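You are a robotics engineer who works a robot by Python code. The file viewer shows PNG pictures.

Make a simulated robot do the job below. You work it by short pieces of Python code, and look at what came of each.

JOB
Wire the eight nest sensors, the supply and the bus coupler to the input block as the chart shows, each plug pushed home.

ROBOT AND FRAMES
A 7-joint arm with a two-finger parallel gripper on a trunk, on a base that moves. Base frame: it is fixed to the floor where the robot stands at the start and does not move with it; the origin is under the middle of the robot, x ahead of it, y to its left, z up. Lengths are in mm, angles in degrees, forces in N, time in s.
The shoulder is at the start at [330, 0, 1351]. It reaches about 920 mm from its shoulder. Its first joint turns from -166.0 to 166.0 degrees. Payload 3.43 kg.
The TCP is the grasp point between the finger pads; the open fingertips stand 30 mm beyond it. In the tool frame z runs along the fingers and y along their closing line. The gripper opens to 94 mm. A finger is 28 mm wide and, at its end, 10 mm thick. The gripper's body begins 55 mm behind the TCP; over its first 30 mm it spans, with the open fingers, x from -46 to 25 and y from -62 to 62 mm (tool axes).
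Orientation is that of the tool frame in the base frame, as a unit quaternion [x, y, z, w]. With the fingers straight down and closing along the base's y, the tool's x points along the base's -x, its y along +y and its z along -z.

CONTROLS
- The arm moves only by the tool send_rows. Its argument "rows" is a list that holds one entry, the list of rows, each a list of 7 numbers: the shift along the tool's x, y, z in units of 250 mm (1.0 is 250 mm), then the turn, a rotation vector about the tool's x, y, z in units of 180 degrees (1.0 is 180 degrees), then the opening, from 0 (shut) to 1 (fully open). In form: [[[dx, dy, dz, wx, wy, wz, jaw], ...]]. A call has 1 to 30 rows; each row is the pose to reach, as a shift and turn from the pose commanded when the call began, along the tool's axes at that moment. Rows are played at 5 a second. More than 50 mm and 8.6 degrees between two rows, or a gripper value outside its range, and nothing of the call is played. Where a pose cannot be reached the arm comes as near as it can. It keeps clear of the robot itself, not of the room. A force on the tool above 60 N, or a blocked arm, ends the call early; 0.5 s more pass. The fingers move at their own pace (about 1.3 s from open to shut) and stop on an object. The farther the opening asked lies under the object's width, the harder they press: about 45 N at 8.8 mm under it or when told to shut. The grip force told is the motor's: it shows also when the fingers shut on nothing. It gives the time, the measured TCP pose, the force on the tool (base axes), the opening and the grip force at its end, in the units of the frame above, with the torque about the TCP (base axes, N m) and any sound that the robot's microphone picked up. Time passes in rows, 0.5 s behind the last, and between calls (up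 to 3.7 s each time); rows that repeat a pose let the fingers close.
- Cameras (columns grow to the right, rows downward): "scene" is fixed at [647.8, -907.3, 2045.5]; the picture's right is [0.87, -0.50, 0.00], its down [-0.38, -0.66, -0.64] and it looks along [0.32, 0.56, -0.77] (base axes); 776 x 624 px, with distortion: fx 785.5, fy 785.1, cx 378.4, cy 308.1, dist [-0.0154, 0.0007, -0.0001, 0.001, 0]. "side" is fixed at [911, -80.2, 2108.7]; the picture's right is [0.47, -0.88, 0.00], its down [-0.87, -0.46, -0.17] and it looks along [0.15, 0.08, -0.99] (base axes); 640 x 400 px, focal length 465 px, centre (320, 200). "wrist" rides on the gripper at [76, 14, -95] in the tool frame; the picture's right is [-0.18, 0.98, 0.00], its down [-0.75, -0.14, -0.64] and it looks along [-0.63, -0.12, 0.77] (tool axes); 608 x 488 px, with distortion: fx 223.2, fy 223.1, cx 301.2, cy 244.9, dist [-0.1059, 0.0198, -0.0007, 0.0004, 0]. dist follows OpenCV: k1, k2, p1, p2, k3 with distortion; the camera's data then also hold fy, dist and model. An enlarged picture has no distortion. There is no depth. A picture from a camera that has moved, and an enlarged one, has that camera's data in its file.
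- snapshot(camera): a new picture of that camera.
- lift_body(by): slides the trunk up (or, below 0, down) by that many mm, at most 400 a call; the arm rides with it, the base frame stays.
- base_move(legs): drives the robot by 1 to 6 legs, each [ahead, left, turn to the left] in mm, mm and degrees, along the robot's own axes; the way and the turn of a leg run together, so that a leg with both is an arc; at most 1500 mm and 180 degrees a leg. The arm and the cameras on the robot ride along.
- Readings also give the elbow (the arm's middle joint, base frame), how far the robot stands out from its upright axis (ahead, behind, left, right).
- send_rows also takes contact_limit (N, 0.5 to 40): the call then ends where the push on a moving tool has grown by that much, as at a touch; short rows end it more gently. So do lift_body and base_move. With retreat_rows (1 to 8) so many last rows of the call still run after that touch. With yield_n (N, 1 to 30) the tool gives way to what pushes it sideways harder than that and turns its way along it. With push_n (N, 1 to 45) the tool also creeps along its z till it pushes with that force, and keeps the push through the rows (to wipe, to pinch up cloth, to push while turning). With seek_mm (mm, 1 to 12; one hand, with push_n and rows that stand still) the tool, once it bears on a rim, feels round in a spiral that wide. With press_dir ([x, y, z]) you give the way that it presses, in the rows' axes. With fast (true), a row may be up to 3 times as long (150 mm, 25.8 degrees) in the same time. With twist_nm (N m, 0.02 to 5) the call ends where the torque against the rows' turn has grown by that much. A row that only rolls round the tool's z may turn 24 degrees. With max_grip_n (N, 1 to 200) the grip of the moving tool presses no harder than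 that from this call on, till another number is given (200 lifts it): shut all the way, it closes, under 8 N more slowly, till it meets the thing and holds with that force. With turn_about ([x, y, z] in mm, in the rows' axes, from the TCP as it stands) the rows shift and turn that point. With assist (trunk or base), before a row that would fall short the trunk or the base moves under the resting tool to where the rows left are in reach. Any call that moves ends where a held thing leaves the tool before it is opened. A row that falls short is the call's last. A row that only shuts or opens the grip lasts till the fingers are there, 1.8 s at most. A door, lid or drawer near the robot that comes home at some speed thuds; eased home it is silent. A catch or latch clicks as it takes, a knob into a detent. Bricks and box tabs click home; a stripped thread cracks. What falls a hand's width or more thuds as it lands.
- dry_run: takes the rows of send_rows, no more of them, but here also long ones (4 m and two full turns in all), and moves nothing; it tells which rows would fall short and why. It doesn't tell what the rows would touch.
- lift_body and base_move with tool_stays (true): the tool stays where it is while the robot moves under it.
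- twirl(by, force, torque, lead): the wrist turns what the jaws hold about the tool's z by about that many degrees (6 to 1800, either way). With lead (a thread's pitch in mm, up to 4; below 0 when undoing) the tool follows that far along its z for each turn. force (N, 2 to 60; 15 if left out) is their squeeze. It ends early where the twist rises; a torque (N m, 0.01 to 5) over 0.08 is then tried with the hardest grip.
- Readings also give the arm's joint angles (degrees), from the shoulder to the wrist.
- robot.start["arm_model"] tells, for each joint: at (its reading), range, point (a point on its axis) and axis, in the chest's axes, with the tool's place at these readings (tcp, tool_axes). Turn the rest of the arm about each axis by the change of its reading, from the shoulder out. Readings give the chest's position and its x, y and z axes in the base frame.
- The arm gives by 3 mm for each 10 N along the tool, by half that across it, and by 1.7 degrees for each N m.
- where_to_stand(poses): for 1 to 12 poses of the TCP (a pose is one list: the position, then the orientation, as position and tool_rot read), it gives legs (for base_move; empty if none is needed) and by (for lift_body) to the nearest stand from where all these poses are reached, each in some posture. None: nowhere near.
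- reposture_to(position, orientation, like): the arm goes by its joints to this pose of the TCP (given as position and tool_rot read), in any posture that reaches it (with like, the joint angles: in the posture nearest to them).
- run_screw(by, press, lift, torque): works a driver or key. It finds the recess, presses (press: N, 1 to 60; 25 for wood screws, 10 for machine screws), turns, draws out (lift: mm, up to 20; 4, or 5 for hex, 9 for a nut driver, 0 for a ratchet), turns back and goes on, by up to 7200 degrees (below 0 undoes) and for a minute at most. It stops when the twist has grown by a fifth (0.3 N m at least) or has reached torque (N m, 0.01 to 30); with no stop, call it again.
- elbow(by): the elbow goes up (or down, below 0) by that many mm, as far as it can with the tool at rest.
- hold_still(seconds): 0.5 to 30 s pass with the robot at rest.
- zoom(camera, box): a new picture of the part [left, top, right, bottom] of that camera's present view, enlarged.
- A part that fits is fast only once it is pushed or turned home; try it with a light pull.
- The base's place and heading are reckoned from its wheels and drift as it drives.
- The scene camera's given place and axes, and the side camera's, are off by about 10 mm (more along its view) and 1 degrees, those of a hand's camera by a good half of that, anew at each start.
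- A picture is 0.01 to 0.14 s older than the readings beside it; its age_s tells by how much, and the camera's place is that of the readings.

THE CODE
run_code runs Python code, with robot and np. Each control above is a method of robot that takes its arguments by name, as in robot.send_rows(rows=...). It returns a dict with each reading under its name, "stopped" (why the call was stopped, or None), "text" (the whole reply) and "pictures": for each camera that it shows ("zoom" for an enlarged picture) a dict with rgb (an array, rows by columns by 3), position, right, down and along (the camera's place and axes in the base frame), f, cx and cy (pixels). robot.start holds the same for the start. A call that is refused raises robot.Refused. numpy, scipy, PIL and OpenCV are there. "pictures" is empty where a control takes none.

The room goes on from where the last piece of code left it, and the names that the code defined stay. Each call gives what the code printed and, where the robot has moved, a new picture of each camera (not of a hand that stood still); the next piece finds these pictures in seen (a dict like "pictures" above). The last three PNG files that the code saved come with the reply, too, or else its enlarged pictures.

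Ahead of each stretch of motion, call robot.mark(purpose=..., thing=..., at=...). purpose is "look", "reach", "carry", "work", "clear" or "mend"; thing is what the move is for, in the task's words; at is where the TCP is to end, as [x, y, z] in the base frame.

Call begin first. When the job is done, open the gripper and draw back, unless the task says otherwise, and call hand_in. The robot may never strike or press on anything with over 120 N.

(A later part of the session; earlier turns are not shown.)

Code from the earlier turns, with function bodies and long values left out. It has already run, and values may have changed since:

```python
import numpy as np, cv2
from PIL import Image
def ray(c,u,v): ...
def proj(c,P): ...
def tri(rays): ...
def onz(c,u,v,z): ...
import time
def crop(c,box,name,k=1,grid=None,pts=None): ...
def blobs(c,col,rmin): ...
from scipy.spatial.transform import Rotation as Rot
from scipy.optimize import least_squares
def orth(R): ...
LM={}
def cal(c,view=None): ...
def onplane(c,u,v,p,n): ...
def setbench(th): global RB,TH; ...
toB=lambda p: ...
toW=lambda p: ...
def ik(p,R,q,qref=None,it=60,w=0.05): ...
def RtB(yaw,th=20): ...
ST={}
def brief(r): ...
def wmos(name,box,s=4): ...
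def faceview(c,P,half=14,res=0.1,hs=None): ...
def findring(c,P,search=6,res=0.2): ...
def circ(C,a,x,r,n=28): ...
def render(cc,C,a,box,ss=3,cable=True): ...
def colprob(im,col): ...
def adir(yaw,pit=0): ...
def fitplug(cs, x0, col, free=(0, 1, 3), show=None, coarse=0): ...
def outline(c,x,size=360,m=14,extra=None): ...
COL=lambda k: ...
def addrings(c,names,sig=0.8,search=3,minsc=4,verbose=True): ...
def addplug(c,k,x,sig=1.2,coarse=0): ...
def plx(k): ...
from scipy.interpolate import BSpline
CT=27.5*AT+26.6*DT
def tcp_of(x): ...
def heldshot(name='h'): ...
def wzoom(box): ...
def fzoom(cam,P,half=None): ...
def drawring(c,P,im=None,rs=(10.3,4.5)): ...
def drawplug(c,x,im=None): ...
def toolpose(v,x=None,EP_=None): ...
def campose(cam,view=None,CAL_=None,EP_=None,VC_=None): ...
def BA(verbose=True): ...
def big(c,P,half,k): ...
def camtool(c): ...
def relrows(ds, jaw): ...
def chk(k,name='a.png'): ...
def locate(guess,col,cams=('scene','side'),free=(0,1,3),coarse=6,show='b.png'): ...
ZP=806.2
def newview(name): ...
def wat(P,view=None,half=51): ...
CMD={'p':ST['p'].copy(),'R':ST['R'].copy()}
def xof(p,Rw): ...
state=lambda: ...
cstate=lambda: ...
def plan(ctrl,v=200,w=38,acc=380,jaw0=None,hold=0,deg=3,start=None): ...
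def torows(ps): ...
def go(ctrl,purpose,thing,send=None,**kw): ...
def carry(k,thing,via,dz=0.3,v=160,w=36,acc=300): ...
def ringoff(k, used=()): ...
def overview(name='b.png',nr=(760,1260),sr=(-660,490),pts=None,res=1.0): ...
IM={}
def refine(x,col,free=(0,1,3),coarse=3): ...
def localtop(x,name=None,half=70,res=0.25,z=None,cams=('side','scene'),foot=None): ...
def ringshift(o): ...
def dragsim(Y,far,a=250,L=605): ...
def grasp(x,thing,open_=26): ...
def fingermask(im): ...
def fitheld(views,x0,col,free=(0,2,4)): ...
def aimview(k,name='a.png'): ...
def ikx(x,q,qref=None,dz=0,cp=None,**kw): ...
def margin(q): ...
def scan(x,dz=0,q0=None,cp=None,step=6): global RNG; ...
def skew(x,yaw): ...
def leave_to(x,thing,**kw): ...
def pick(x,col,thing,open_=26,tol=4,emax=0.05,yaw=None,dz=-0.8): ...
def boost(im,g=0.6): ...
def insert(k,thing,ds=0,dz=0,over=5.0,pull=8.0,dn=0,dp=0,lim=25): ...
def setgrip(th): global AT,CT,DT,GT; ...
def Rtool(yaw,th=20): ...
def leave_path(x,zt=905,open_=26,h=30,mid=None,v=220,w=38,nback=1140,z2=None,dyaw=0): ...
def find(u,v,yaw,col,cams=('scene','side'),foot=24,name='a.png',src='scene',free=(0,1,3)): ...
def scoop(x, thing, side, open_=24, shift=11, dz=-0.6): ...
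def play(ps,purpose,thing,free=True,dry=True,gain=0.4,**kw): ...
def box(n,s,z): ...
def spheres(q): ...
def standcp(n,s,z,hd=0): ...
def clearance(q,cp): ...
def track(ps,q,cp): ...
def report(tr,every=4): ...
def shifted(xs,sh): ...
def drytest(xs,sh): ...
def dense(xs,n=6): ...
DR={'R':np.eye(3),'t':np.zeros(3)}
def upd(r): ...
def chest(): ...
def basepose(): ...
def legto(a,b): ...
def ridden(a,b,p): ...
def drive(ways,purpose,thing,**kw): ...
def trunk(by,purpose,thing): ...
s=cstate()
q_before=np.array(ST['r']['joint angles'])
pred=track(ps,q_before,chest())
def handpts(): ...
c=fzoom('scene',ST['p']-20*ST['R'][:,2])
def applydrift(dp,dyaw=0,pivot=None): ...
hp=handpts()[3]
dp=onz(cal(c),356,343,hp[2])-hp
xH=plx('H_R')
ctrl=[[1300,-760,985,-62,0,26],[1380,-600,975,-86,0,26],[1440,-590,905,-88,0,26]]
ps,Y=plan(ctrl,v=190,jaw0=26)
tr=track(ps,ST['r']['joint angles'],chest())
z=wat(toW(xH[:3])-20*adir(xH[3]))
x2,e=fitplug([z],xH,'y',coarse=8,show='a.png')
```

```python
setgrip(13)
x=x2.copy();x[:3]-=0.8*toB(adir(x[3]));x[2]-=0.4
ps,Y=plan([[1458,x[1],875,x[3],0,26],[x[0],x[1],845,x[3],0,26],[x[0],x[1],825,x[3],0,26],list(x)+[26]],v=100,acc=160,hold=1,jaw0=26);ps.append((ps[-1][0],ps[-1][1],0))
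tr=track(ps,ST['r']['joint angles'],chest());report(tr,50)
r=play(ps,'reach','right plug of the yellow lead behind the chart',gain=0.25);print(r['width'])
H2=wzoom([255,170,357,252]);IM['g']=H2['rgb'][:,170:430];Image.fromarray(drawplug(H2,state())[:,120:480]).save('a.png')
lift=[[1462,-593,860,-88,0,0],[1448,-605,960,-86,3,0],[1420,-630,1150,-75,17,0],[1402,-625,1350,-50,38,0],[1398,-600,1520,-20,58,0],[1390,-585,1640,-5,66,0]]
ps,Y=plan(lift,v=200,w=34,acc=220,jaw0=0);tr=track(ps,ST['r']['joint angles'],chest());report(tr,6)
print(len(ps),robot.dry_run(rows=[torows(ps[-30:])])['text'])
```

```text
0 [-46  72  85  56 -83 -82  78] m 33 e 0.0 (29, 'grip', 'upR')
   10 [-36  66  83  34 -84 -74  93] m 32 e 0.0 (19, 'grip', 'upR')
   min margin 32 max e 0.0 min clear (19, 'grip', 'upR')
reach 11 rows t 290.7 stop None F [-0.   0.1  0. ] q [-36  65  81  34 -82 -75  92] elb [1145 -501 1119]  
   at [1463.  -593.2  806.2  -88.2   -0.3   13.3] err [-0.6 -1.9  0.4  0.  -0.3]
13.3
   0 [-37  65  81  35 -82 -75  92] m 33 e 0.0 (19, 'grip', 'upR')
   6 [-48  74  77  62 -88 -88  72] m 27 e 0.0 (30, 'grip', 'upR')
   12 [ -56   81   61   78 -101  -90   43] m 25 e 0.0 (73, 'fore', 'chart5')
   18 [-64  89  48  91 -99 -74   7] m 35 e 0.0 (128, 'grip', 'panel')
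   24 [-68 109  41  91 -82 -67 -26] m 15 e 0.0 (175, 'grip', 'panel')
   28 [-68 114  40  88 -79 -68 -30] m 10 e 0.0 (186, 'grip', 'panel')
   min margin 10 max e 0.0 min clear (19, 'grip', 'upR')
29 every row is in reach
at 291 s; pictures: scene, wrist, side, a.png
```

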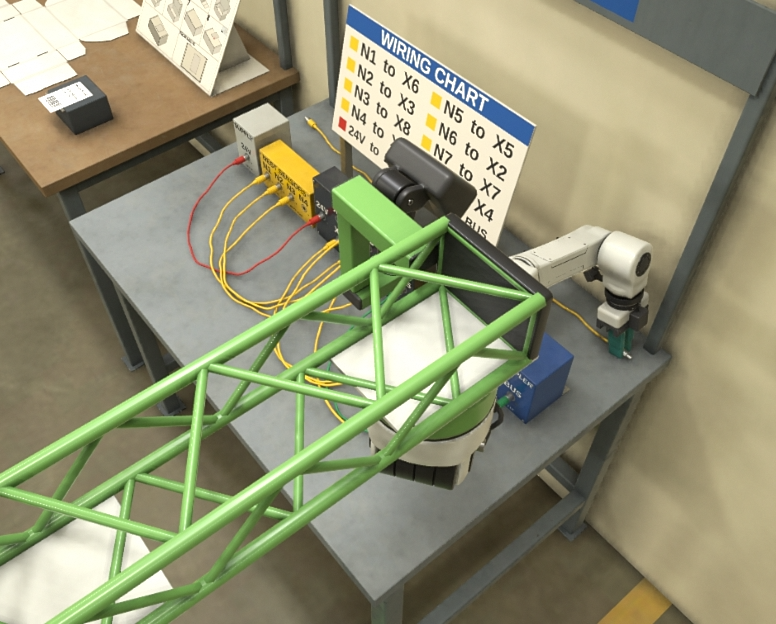

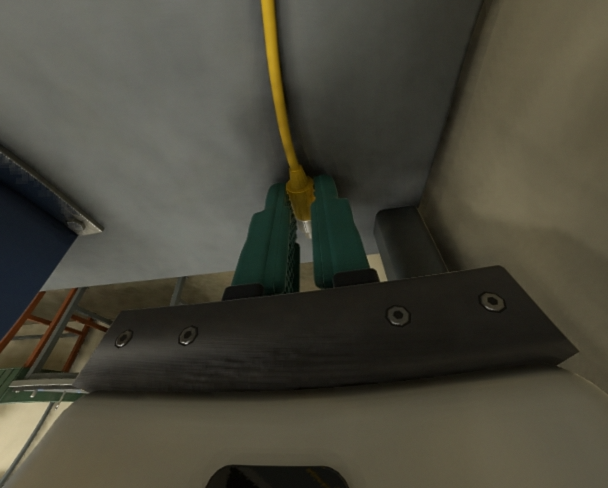

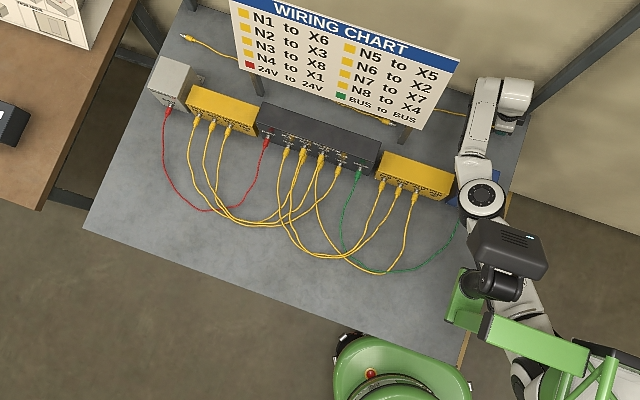

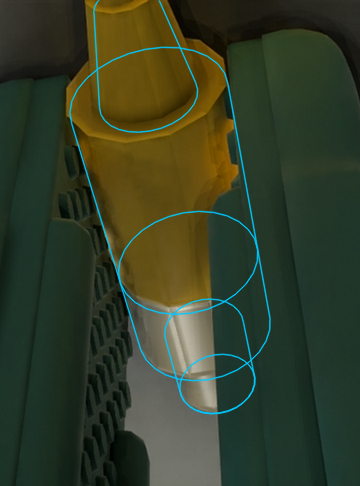

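```python
def plan(ctrl,v=200,w=38,acc=380,jaw0=None,hold=0,deg=3,start=None,vcap=None):
    p_,R_=start or (CMD['p'],CMD['R']);x0=xof(p_,R_)
    if jaw0 is not None:x0[5]=jaw0
    X=np.array([x0]+[list(c) for c in ctrl],float);k=min(deg,len(X)-1)
    kn=np.r_[np.zeros(k),np.linspace(0,1,len(X)-k+1),np.ones(k)];u=np.linspace(0,1,400);D=BSpline(kn,X,k)(u)
    P=np.array([tcp_of(d)[0] for d in D]);dP=np.diff(P,axis=0);ds=np.linalg.norm(dP,axis=1);da=np.hypot(np.diff(D[:,3]),np.diff(D[:,4]))
    dl=np.maximum(np.hypot(ds,da*v/w*(0.7 if vcap is None else 0.2)),da*v/w)+1e-6
    T_=dP/dl[:,None];cur=np.r_[0,np.linalg.norm(np.diff(T_,axis=0),axis=1)/dl[1:],0]
    sp=np.minimum(v,np.sqrt(acc*1.3/(cur+1e-9)));sp[0]=sp[-1]=0
    if vcap is not None: sp=np.minimum(sp,[vcap(d) for d in D])
    for i in range(1,400):sp[i]=min(sp[i],np.sqrt(sp[i-1]**2+2*acc*dl[i-1]))
    for i in range(398,-1,-1):sp[i]=min(sp[i],np.sqrt(sp[i+1]**2+2*acc*0.7*dl[i]))
    t=np.r_[0,np.cumsum(2*dl/(sp[1:]+sp[:-1]+1e-9))];N=max(1,int(np.ceil(t[-1]*5)))
    ui=np.interp(np.linspace(0,t[-1],N+1)[1:],t,u);Y=BSpline(kn,X,k)(ui)
    res0=Rot.from_matrix(Rtool(x0[3],20+x0[4]).T@R_).as_rotvec();out=[]
    for i,y in enumerate(Y):
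        R=Rtool(y[3],20+y[4])@Rot.from_rotvec(res0*(1-(i+1)/N)).as_matrix();out.append((toW(y[:3])-R@CT,R,y[5]))
    return out+[out[-1]]*hold,Y
lift=[[1462,-593,860,-88,0,0],[1448,-605,960,-86,3,0],[1420,-630,1150,-72,20,0],[1402,-620,1350,-40,45,0],[1398,-590,1520,-15,62,0],[1390,-585,1645,-8,66,0]]
ps,Y=plan(lift,v=225,w=38,acc=300,jaw0=0,vcap=lambda d:np.interp(d[2],[1250,1400,1500,1580],[225,100,85,150]));print(len(ps),np.round(Y[:,2]))
tr=track(ps,ST['r']['joint angles'],chest());report(tr,50)
r=play(ps,'carry','yellow lead from behind the chart, for N8 to X4');print(r['width'])
H2=wzoom([255,170,357,252]);Image.fromarray(np.hstack([IM['g'],drawplug(H2,state())[:,170:430]])).save('a.png')
```

```text
30 [ 812.  830.  860.  901.  946.  991. 1036. 1082. 1127. 1173. 1216. 1257. 1293. 1324. 1350. 1374. 1395. 1413. 1432. 1452. 1470. 1488. 1506. 1526. 1550. 1578.
 1607. 1628. 1641. 1645.]
   0 [-37  65  81  35 -82 -75  92] m 33 e 0.0 (19, 'grip', 'upR')
   29 [-66 112  38  86 -80 -69 -26] m 12 e 0.0 (185, 'grip', 'panel')
   min margin 12 max e 0.0 min clear (19, 'grip', 'upR')
carry 30 rows t 298.1 stop None F [ 0.2 -0.1 -0.6] q [-37  98   8  89 -47 -99 -11] elb [1139 -458 1357]  
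   at [1390.7 -584.5 1646.2   -8.1   66.    13.2] err [ 0.7  0.5  1.2 -0.1  0. ]
13.2
at 299 s; pictures: scene, wrist, side, a.png
```

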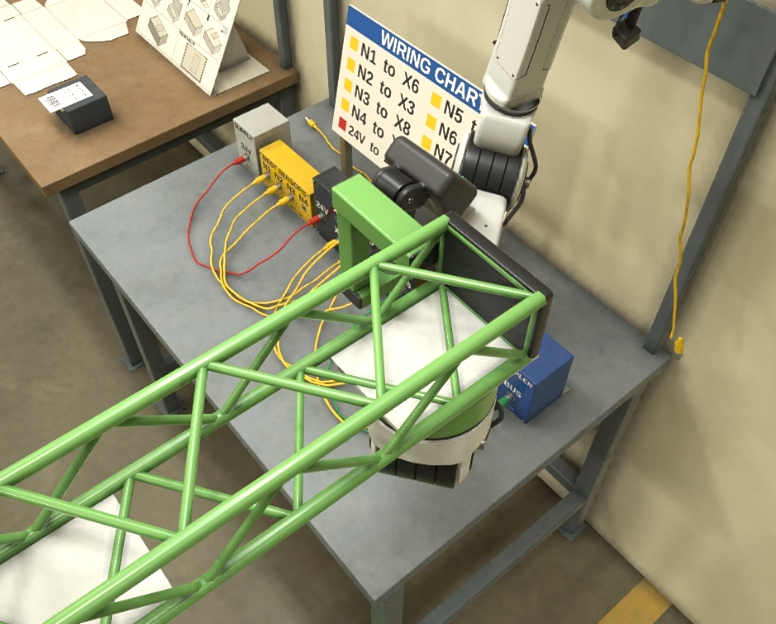

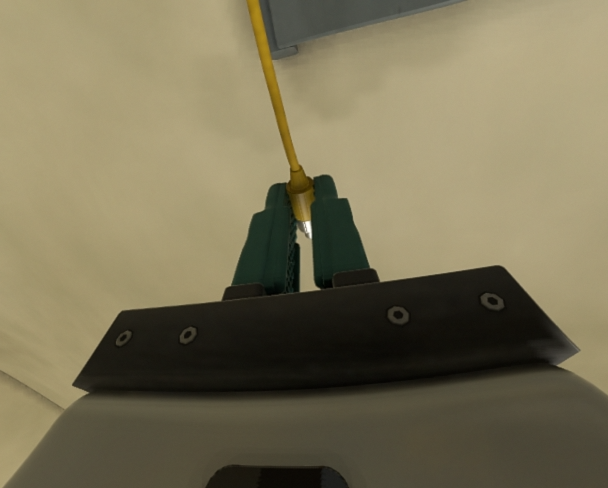

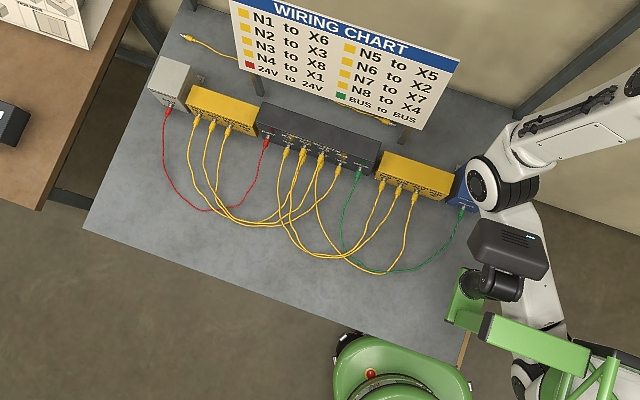

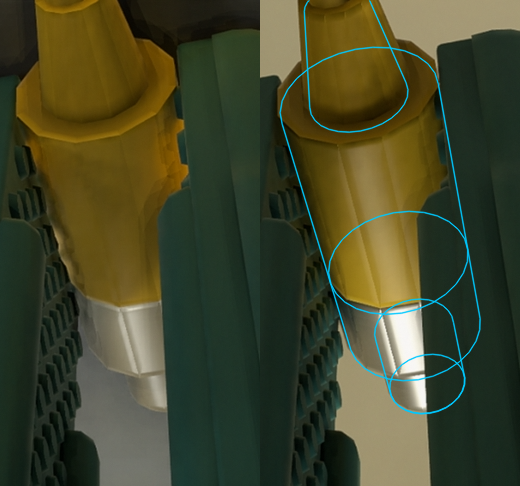

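```python
z=robot.zoom(camera='scene',box=[600,260,760,390])['pictures']['zoom'];z['cam']='scene';crop(z,[130,0,630,620],'a.png',k=0.8)
print([ (np.round(p),toB(onplane(cal(z),*p,toW([1372,0,0]),adir(0)))) for p,a in blobs(z,'y',12)])
a=basepose();T1=np.array([370,-630,48.]);mid=np.array([370,-650,0.])
h=toB(ridden(a,T1,toW(state()[:3])));print(a,h,toB(ridden(a,T1,chest()[0])))
def asif(B,xs):
    # poses as they would be from stand B, moved to the present stand
    a=basepose();out=[]
    for x in xs:
        x=np.array(x,float);x[:3]=toB(ridden(B,a,toW(x[:3])));x[3]+=a[2]-B[2];out.append(tcp_of(x)+(0,))
    return out
land=[[860,120,1510,55,64],[855,90,1430,58,62],[860,-60,1270,55,48],[930,-260,1080,35,25],[1060,-420,930,8,6],[1135,-440,850,0,0],[1203,-440,844,0,0]]
print(robot.dry_run(rows=[torows(asif(T1,land))])['text'])
```

```text
[(array([340., 385.]), array([1372. , -688.7, 1030.8]))]
[ 517.8 -661.5   -0.8] [ 887.2   76.8 1645.5] [ 587.2 -384.9 1270.9]
would fall short: row 4, 5, 6, 7 (row 4: the arm would meet the robot's body; short by 251.0 mm and 28.0 degrees; another posture of the arm reaches the last pose; with assist the robot looks for a place from which the rows are in reach)
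at 305 s; pictures: scene, wrist, side, a.png
```

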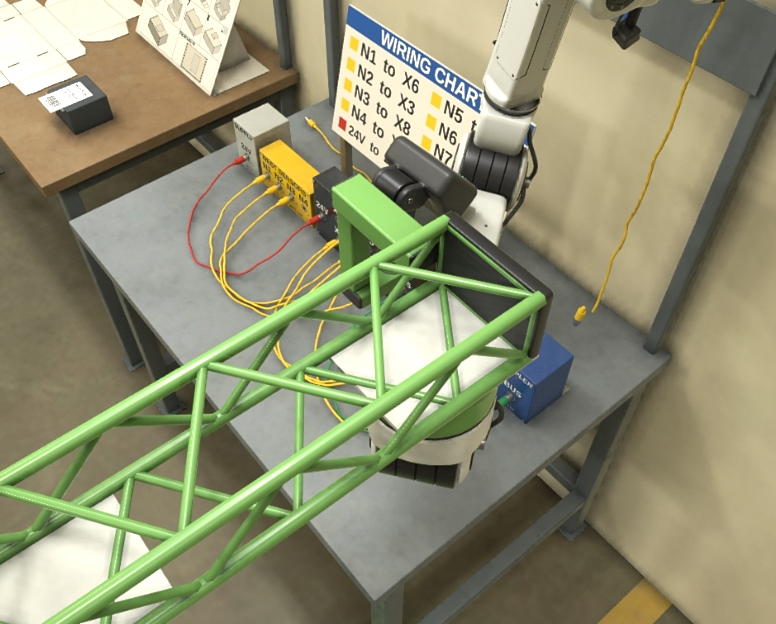

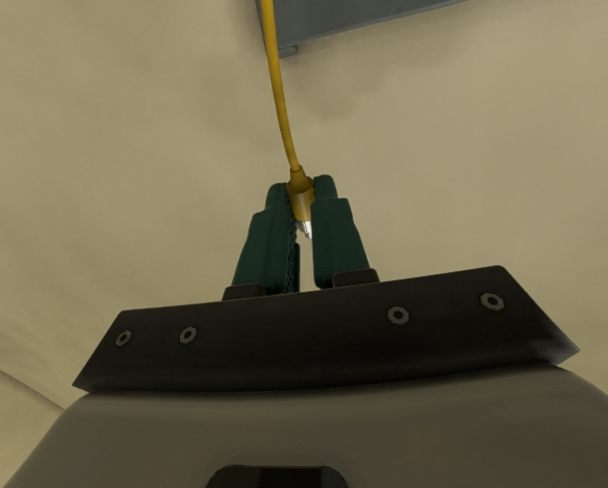

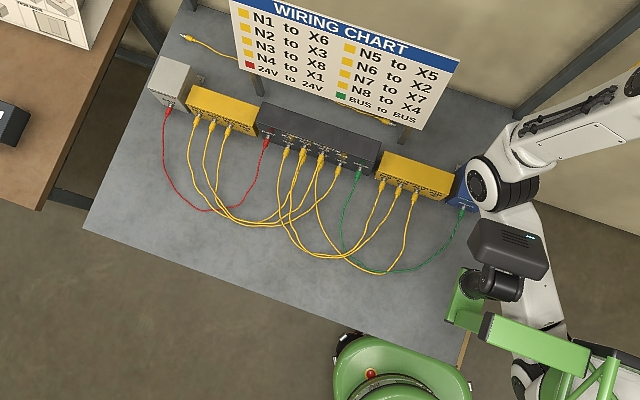

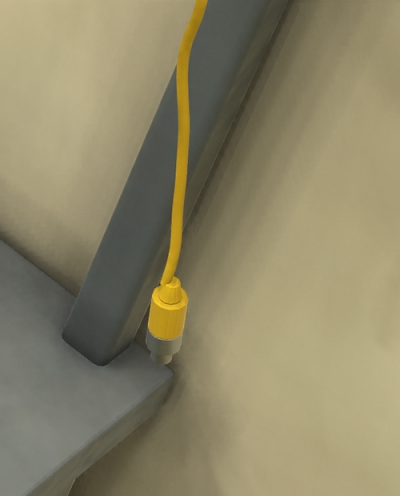

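```python
def swing(n0,box,N=8):
    out=[]
    for i in range(N):
        c=robot.snapshot(camera='scene')['pictures']['scene'];c['cam']='scene'
        bl=[p for p,a in blobs(c,'y',3) if box[0]<p[0]<box[2] and box[1]<p[1]<box[3] and a<400]
        if bl: out.append(np.round(bl[0]))
    return np.array(out)
t0=time.time();r=robot.hold_still(seconds=1.0);print(r['time_s']);o=swing(1372,[560,270,760,390]);print(o.T,time.time()-t0)
r=robot.hold_still(seconds=25);print(r['time_s']);o=swing(1372,[560,270,760,390]);print(o.T)
r=robot.hold_still(seconds=0.5);print(r['time_s'])
```

```text
310.2
[[570. 610. 640. 582. 594. 641. 593. 583.]
 [304. 328. 333. 306. 321. 338. 310. 314.]] 36.29777550697327
339.5
[[606. 606. 606. 606. 606. 606. 606. 606.]
 [323. 323. 323. 323. 323. 323. 323. 323.]]
340.0
at 340 s; pictures: scene, wrist, side
```

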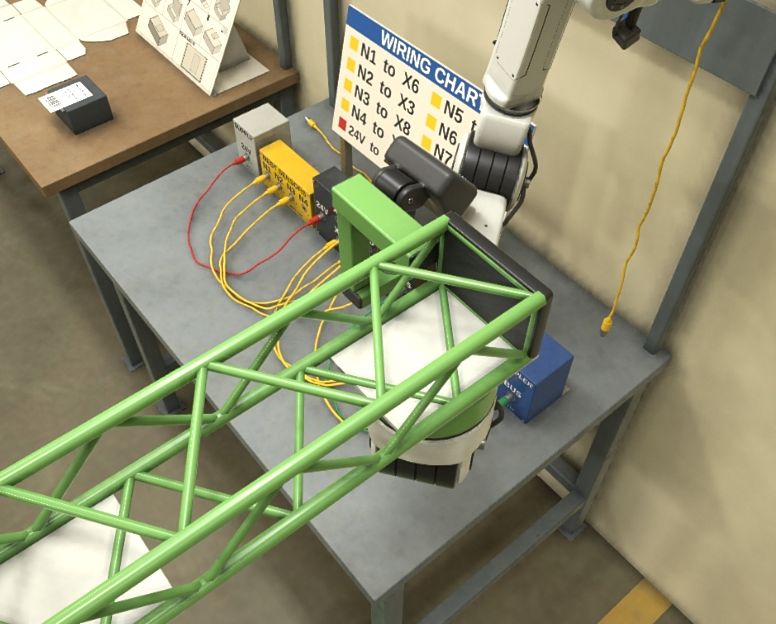

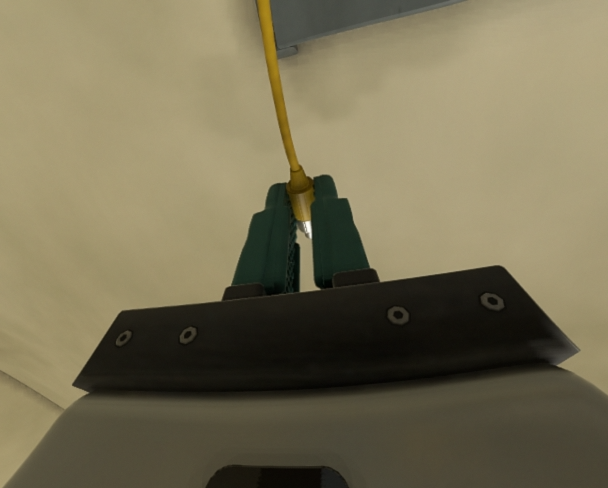

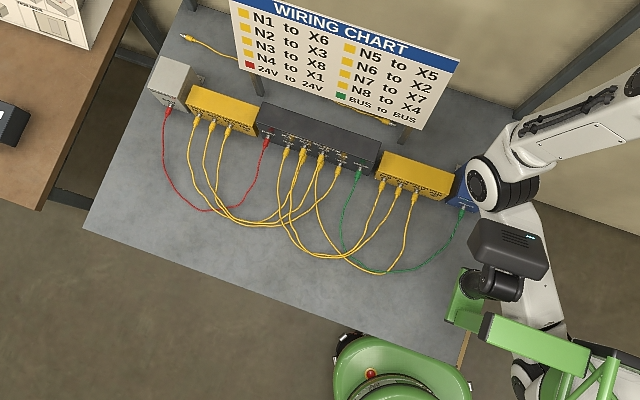

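```python
upd(r);CMD.update(p=(CMD['p']+ST['p'])/2)
c=fzoom('scene',toW([1372,-582,970]));o_,d_=ray(cal(c),*blobs(c,'y',12)[0][0]);P0=toW(state()[:3])-42*adir(*state()[3:5]);tt=(P0[:2]-o_[:2])@d_[:2]/(d_[:2]@d_[:2]);print('hanging body centre',toB(o_+tt*d_),'held rear',toB(P0))
def spline_from(x0,ctrl,**kw): return plan([list(c)+[0] for c in ctrl],start=tcp_of(np.array(x0,float)),jaw0=0,**kw)
for T1 in (np.array([370,-630,48.]),np.array([330,-640,46.])):
    h=toB(ridden(a,T1,toW(state()[:3])));x0=np.r_[h,state()[3]+T1[2]-a[2],66];print(T1,x0,toB(ridden(a,T1,chest()[0])))
    pre=[[870,130,1560,40,64],[865,135,1505,40,62]]
    land=[[868,110,1450,36,58],[900,-10,1300,25,38],[990,-220,1100,10,14],[1075,-400,940,2,3],[1125,-440,855,0,0],[1178,-440,844,0,0]]
    ps,Y=spline_from(pre[-1],land,v=200,w=34,acc=250);print(len(ps))
    print(robot.dry_run(rows=[torows(asif(T1,pre+[y[:5] for y in Y[1::2]]+[[1203,-440,844,0,0]]))])['text'])
```

```text
hanging body centre [1370.3 -575.   964.2] held rear [1373.8 -582.2 1607.9]
[ 370. -630.   48.] [ 887.3   77.2 1646.2   40.6   66. ] [ 587.2 -384.9 1270.9]
30
every row is in reach
[ 330. -640.   46.] [ 871.7   48.8 1646.2   38.6   66. ] [ 555.6 -402.7 1270.9]
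30
every row is in reach
at 340 s; pictures: scene, wrist, side, 642_zoom.png
```

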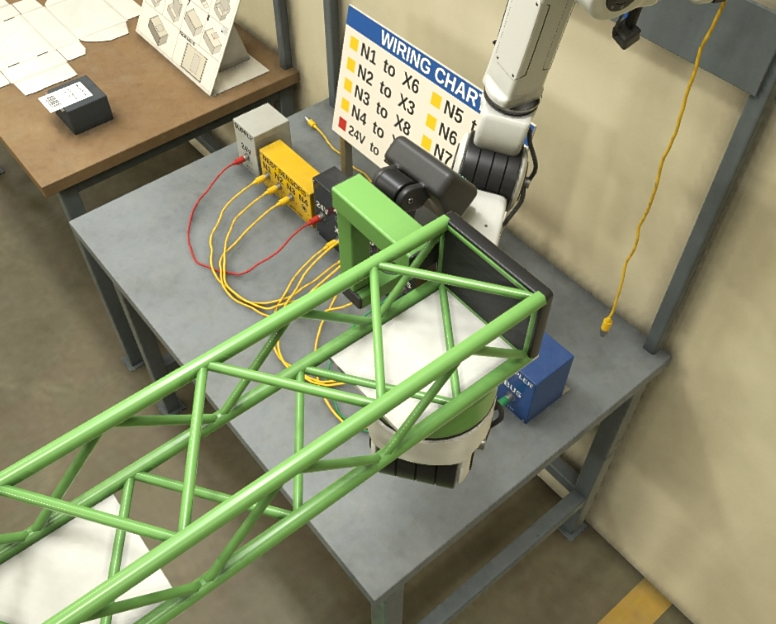

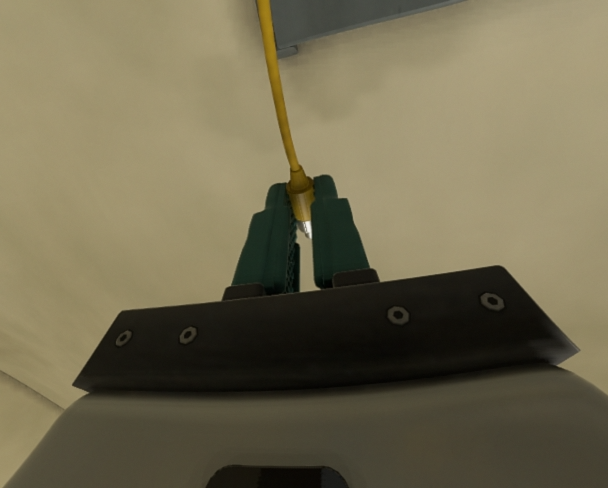

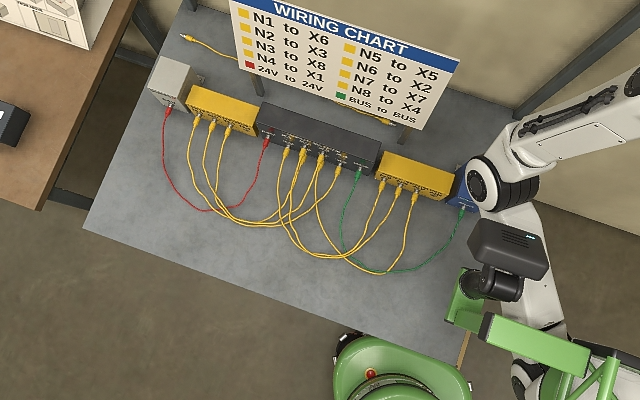

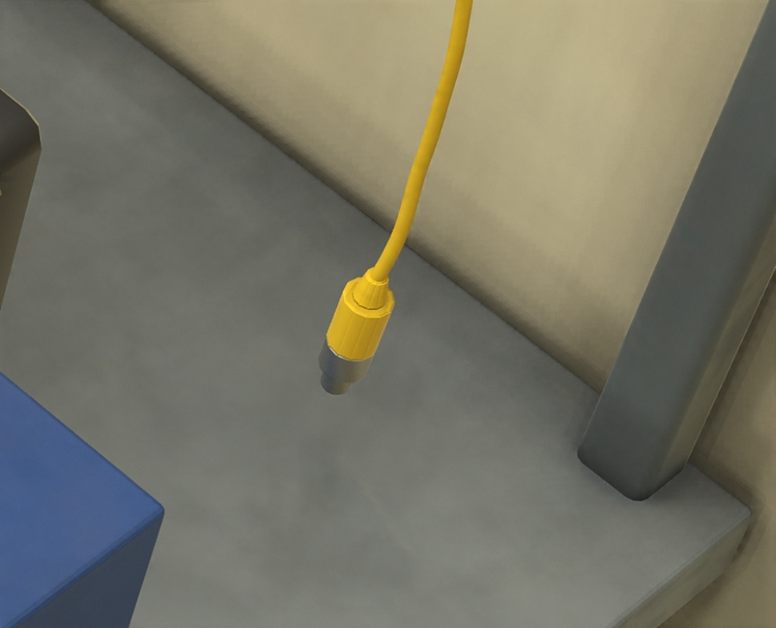

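```python
r=drive([[375,-655,2],[360,-625,48]],'carry','yellow lead from behind the chart, for N8 to X4')
```

```text
drive [[-143.    8.    3.]
 [  -1.   34.   46.]] None None t 343.5 base [ 353.6 -621.4   48.8] hand [ 865.4   92.1 1645.1   41.6   65.9   13.2]
at 344 s; pictures: scene, wrist, side
```

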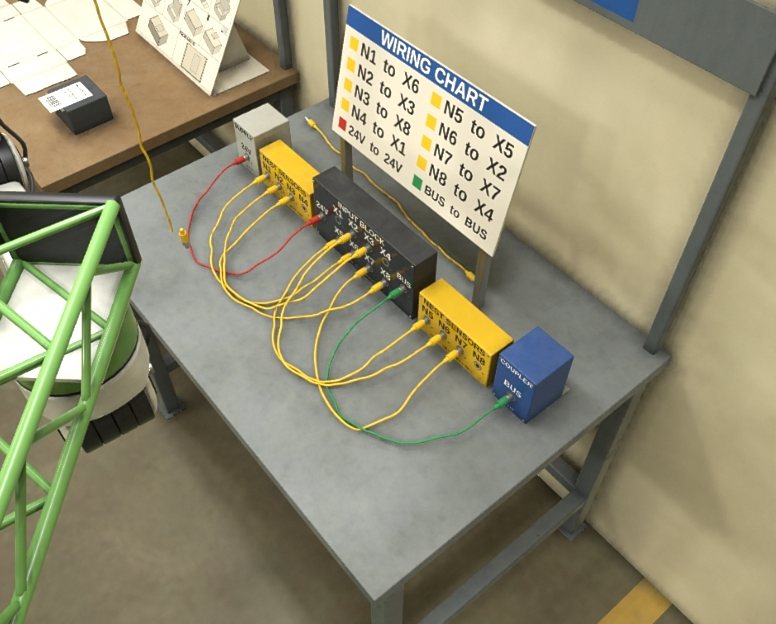

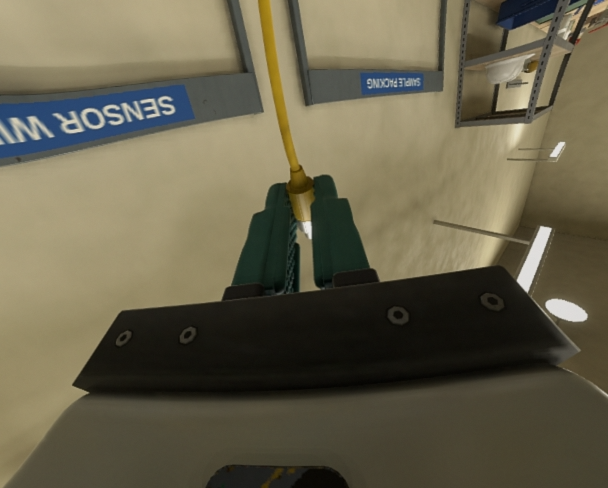

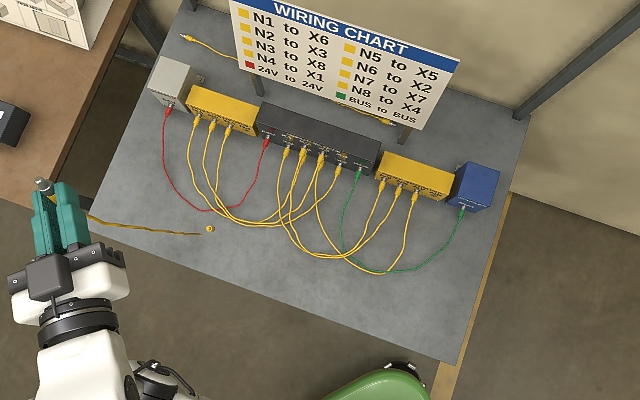

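```python
r=robot.hold_still(seconds=30);upd(r);CMD.update(p=(CMD['p']+ST['p'])/2)
o=swing(0,[130,190,260,300],4);print(o.T)
c=fzoom('side',toW(state()[:3]));crop(c,[0,0,640,400],'a.png',pts=proj(cal(c),handpts()[:4]));Image.fromarray(np.hstack([drawplug(c,state())[:,120:520],boost(c['rgb'])[:,120:520]])).save('a.png');cH=c
print(proj(cal(c),toW(state()[:3])+10*adir(*state()[3:5]))-[120,0])
```

```text
[[168. 168. 168. 168.]
 [252. 252. 252. 252.]]
[ 32.3 169.1]
at 379 s; pictures: scene, wrist, side, a.png
```

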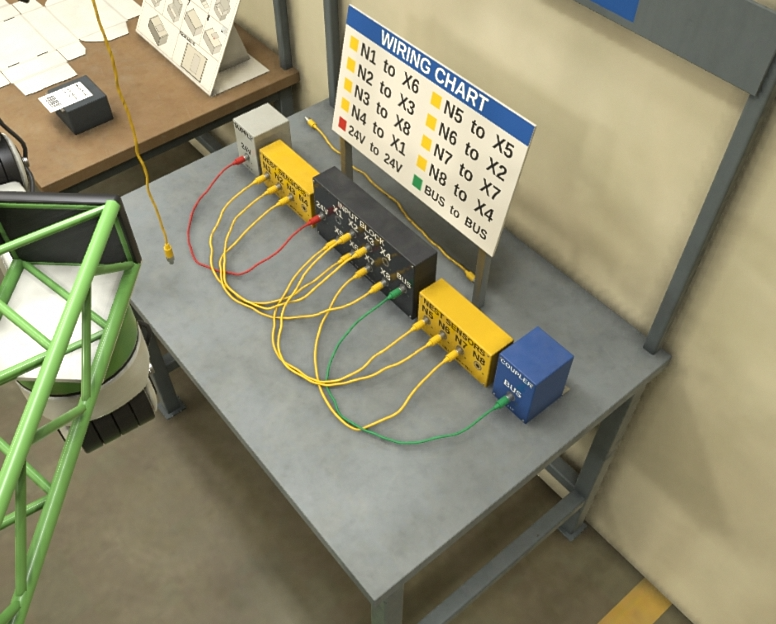

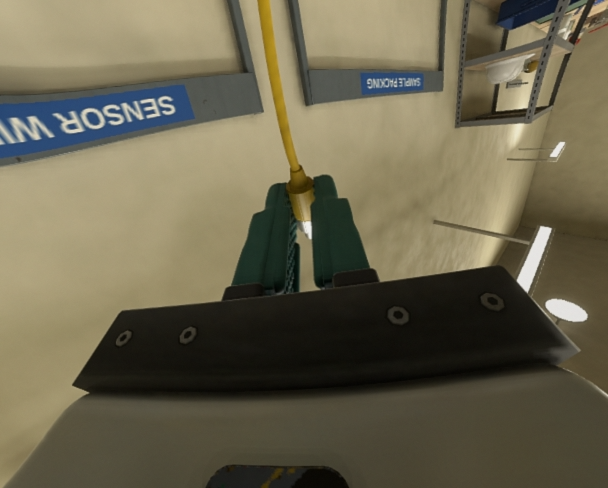

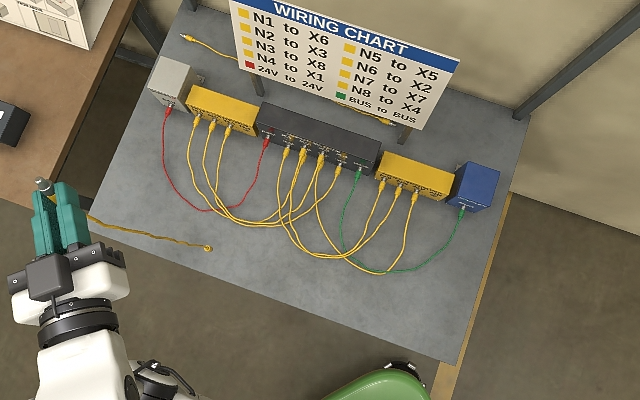

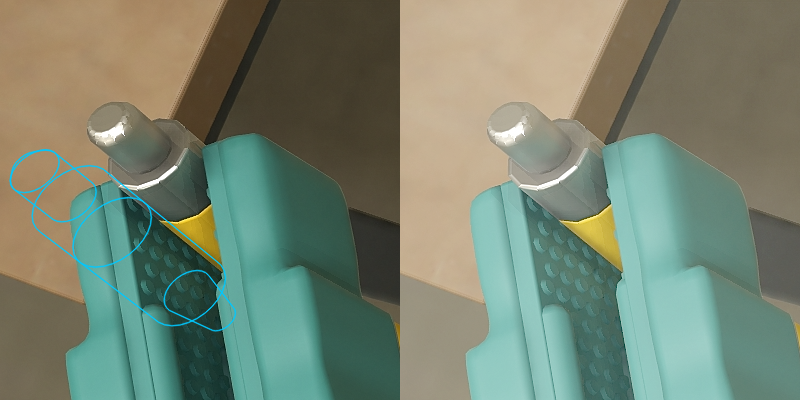

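```python
hp=toW(state()[:3])+10.5*adir(*state()[3:5]);dp=onz(cal(cH),228,120,hp[2])-hp;print('drift',toB(dp))
bp=basepose();rv=hp-toW([bp[0],bp[1],hp[2]]);tang=np.cross([0,0,1],rv)/np.linalg.norm(rv)
dy=0.7*np.degrees(dp@tang/np.linalg.norm(rv));print('yaw',dy);applydrift(dp,dy,hp);print(state(),basepose())
c1=fzoom('scene',toW([850,80,975]));c2=fzoom('side',toW([850,80,975]))
b1=min(blobs(c1,'y',12),key=lambda b:np.linalg.norm(b[0]-[388,314]));b2=min(blobs(c2,'y',9),key=lambda b:np.linalg.norm(b[0]-[320,200]))
ph,e=tri([ray(cal(c1),*b1[0]),ray(cal(c2),*b2[0])]);print('hanging',toB(ph),e,toB(ph)-state()[:3])
```

```text
drift [12.1 -9.   0. ]
yaw -0.6848019978715626
[ 877.9   82.8 1645.1   40.8   65.9   13.2] [ 357.2 -624.3   48.1]
hanging [853.9  63.4 980.2] [np.float64(0.021319992811969155), np.float64(0.02131999281214367)] [ -24.   -19.3 -664.9]
at 379 s; pictures: 657_zoom.png, 658_zoom.png
```

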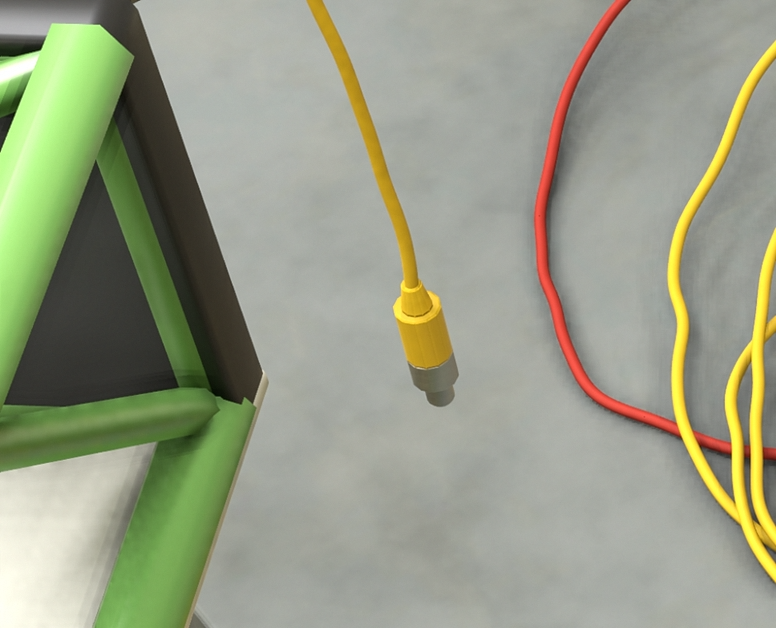

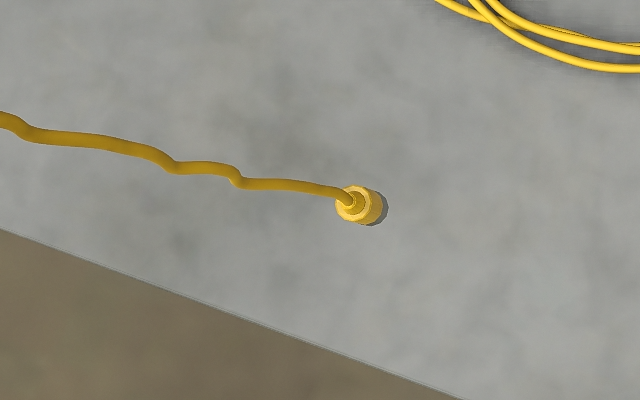

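```python
s=cstate()
land=[[s[0]-2,s[1]-12,1490,s[3]-1,64,0],[872,20,1450,35,58,0],[900,-110,1310,24,38,0],[990,-280,1110,10,14,0],[1078,-420,950,2,3,0],[1118,-440,872,0,0,0],[1148,-440,850,0,0,0]]
ps1,Y1=plan([[s[0],s[1],1580,s[3],66,0],[s[0],s[1],1506,s[3],66,0]],v=130,acc=200,jaw0=0)
ps2,Y2=plan(land,v=215,w=36,acc=260,jaw0=0,start=ps1[-1][:2]);print(len(ps1),len(ps2))
d=robot.dry_run(rows=[torows(ps1[::3]+ps2[1::2]+[ps2[-1],tcp_of(np.array([1204,-440,844,0,0.]))+(0,)])])['text'];print(d);assert 'every row' in d and len(ps2)<=30
tr=track(ps1+ps2,ST['r']['joint angles'],chest());report(tr,50)
r=play(ps1,'carry','yellow lead for N8 to X4: free end down to the bench',dry=False)
ps2,Y2=plan(land,v=215,w=36,acc=260,jaw0=0)
r=play(ps2,'carry','yellow lead plug to N8')
H2=wzoom([255,170,357,252]);zz=wzoom([150,130,450,310]);Image.fromarray(np.hstack([drawplug(H2,state())[:,170:430],drawring(zz,LM['N8'],drawring(zz,LM['N7'],drawring(zz,LM['CBUS'])))[:486]])).save('a.png')
```

```text
10 27
every row is in reach
   0 [ -38   97    9   90  -47 -100  -11] m 15 e 0.0 (623, 'elbow', 'input')
   36 [  8  53  75  85 -44 -88 -37] m 27 e 0.0 (61, 'box', 'coupler')
   min margin 0 max e 0.0 min clear (61, 'box', 'coupler')
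carry 10 rows t 381.2 stop None F [-0.2 -0.2 -1. ] q [-40  77  11 111 -46 -98 -13] elb [ 587   -9 1223]  
   at [ 877.3   83.5 1505.9   40.8   66.    13.2] err [-0.4  0.6 -0.1 -0.1  0. ]
carry 27 rows t 387.6 stop None F [-0.6  0.2  0.4] q [  8  64  88  84 -54 -80 -44] elb [ 848 -189 1105]  
   at [1145.1 -440.   849.8    0.2    0.2   13.2] err [-2.9  0.  -0.2  0.2  0.2]
at 388 s; pictures: scene, wrist, side, a.png
```

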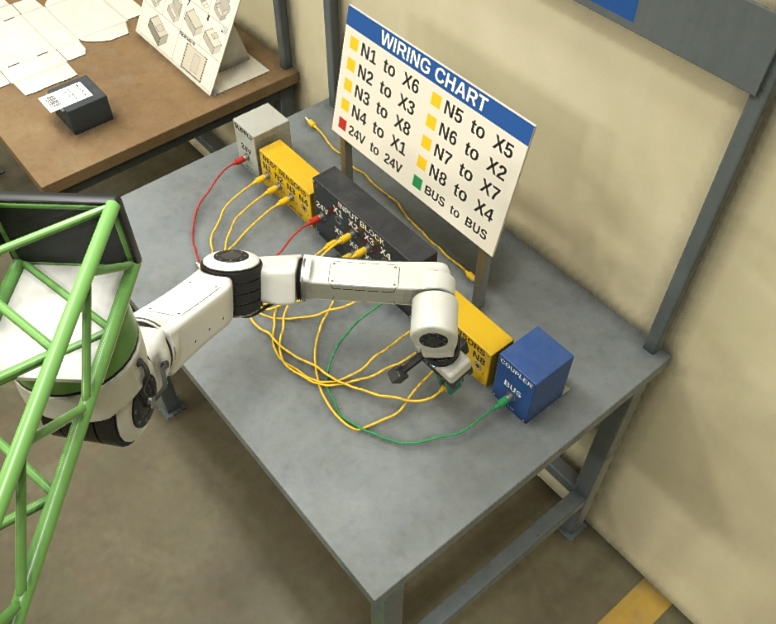

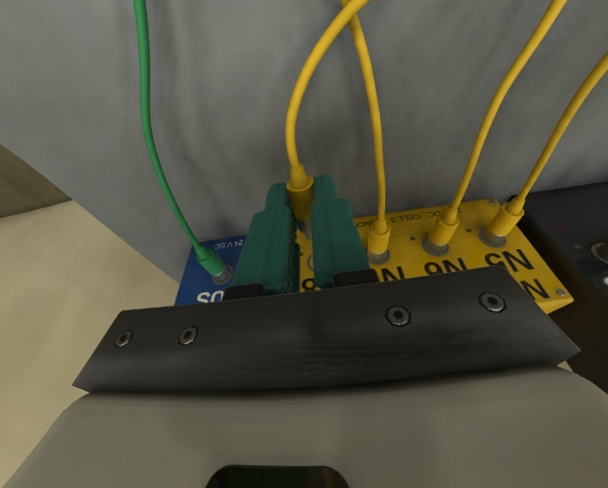

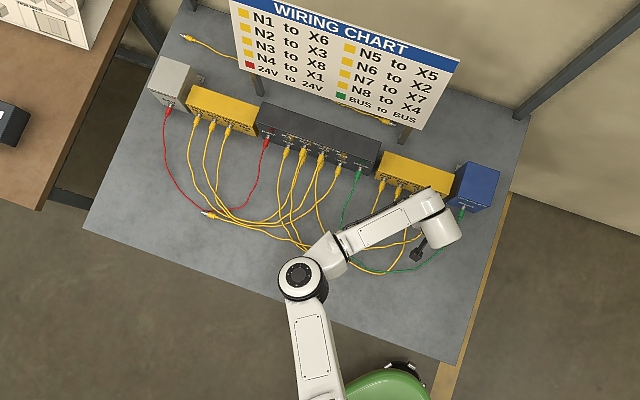

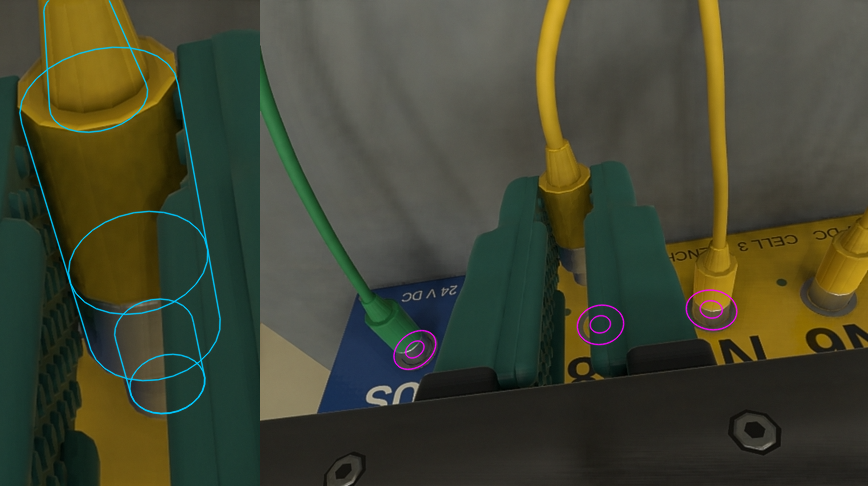

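```python
def poseFix(names,search=4,minsc=2.5,yawsig=0.6,possig=5):
    obs=[]
    for q in names:
        z=wat(LM[q]);uv,s,d=findring(z,LM[q],search);print(q,round(float(s),1),d,end='; ')
        if uv is not None and s>minsc: obs.append((q,cal(z),uv))
    pv=ST['p']
    def res(x):
        Rz=Rot.from_euler('z',x[3],degrees=True).as_matrix();r=[x/[possig,possig,1.0,yawsig]]
        for q,c,uv in obs:
            P=Rz.T@(LM[q]-pv-toW(x[:3]))+pv;r.append((proj(c,P)-uv)/c['f']*np.linalg.norm(P-c['position'])/0.3)
        return np.concatenate(r)
    s=least_squares(res,np.zeros(4),loss='soft_l1');sd=np.sqrt(np.diag(np.linalg.inv(s.jac.T@s.jac)))
    print('\nhand is off by',np.round(s.x,2).tolist(),'+-',np.round(sd,2).tolist(),'res',np.round(s.fun[4:],1));return s.x
fx=poseFix(['N7','N6','N5','CBUS'])
H2=wzoom([255,166,357,248]);xs=state()[:5];cS=fzoom('scene',toW(xs[:3])-20*adir(0));cb=big(cS,toW(xs[:3])-20*adir(0),110,3)
xt=xs+[-0.3,0,-0.2,0,4.5]
Image.fromarray(np.hstack([boost(drawplug(H2,xt))[:,170:400],boost(H2['rgb'])[:,170:400],drawplug(cb,xt+np.r_[fx[:3],0,0])[130:616]])).save('a.png')
```

```text
N7 4.9 [-0.5  1.2]; N6 5.2 [-1.1  1.3]; N5 5.6 [-1.7  1.4]; CBUS 5.8 [1.3 0.9]; 
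hand is off by [-1.95, -0.27, 0.09, 0.12] +- [0.3, 0.35, 0.2, 0.15] res [ 0.5 -0.1  0.3 -0.2 -0.4 -0.  -0.3  0.5]
at 388 s; pictures: a.png
```

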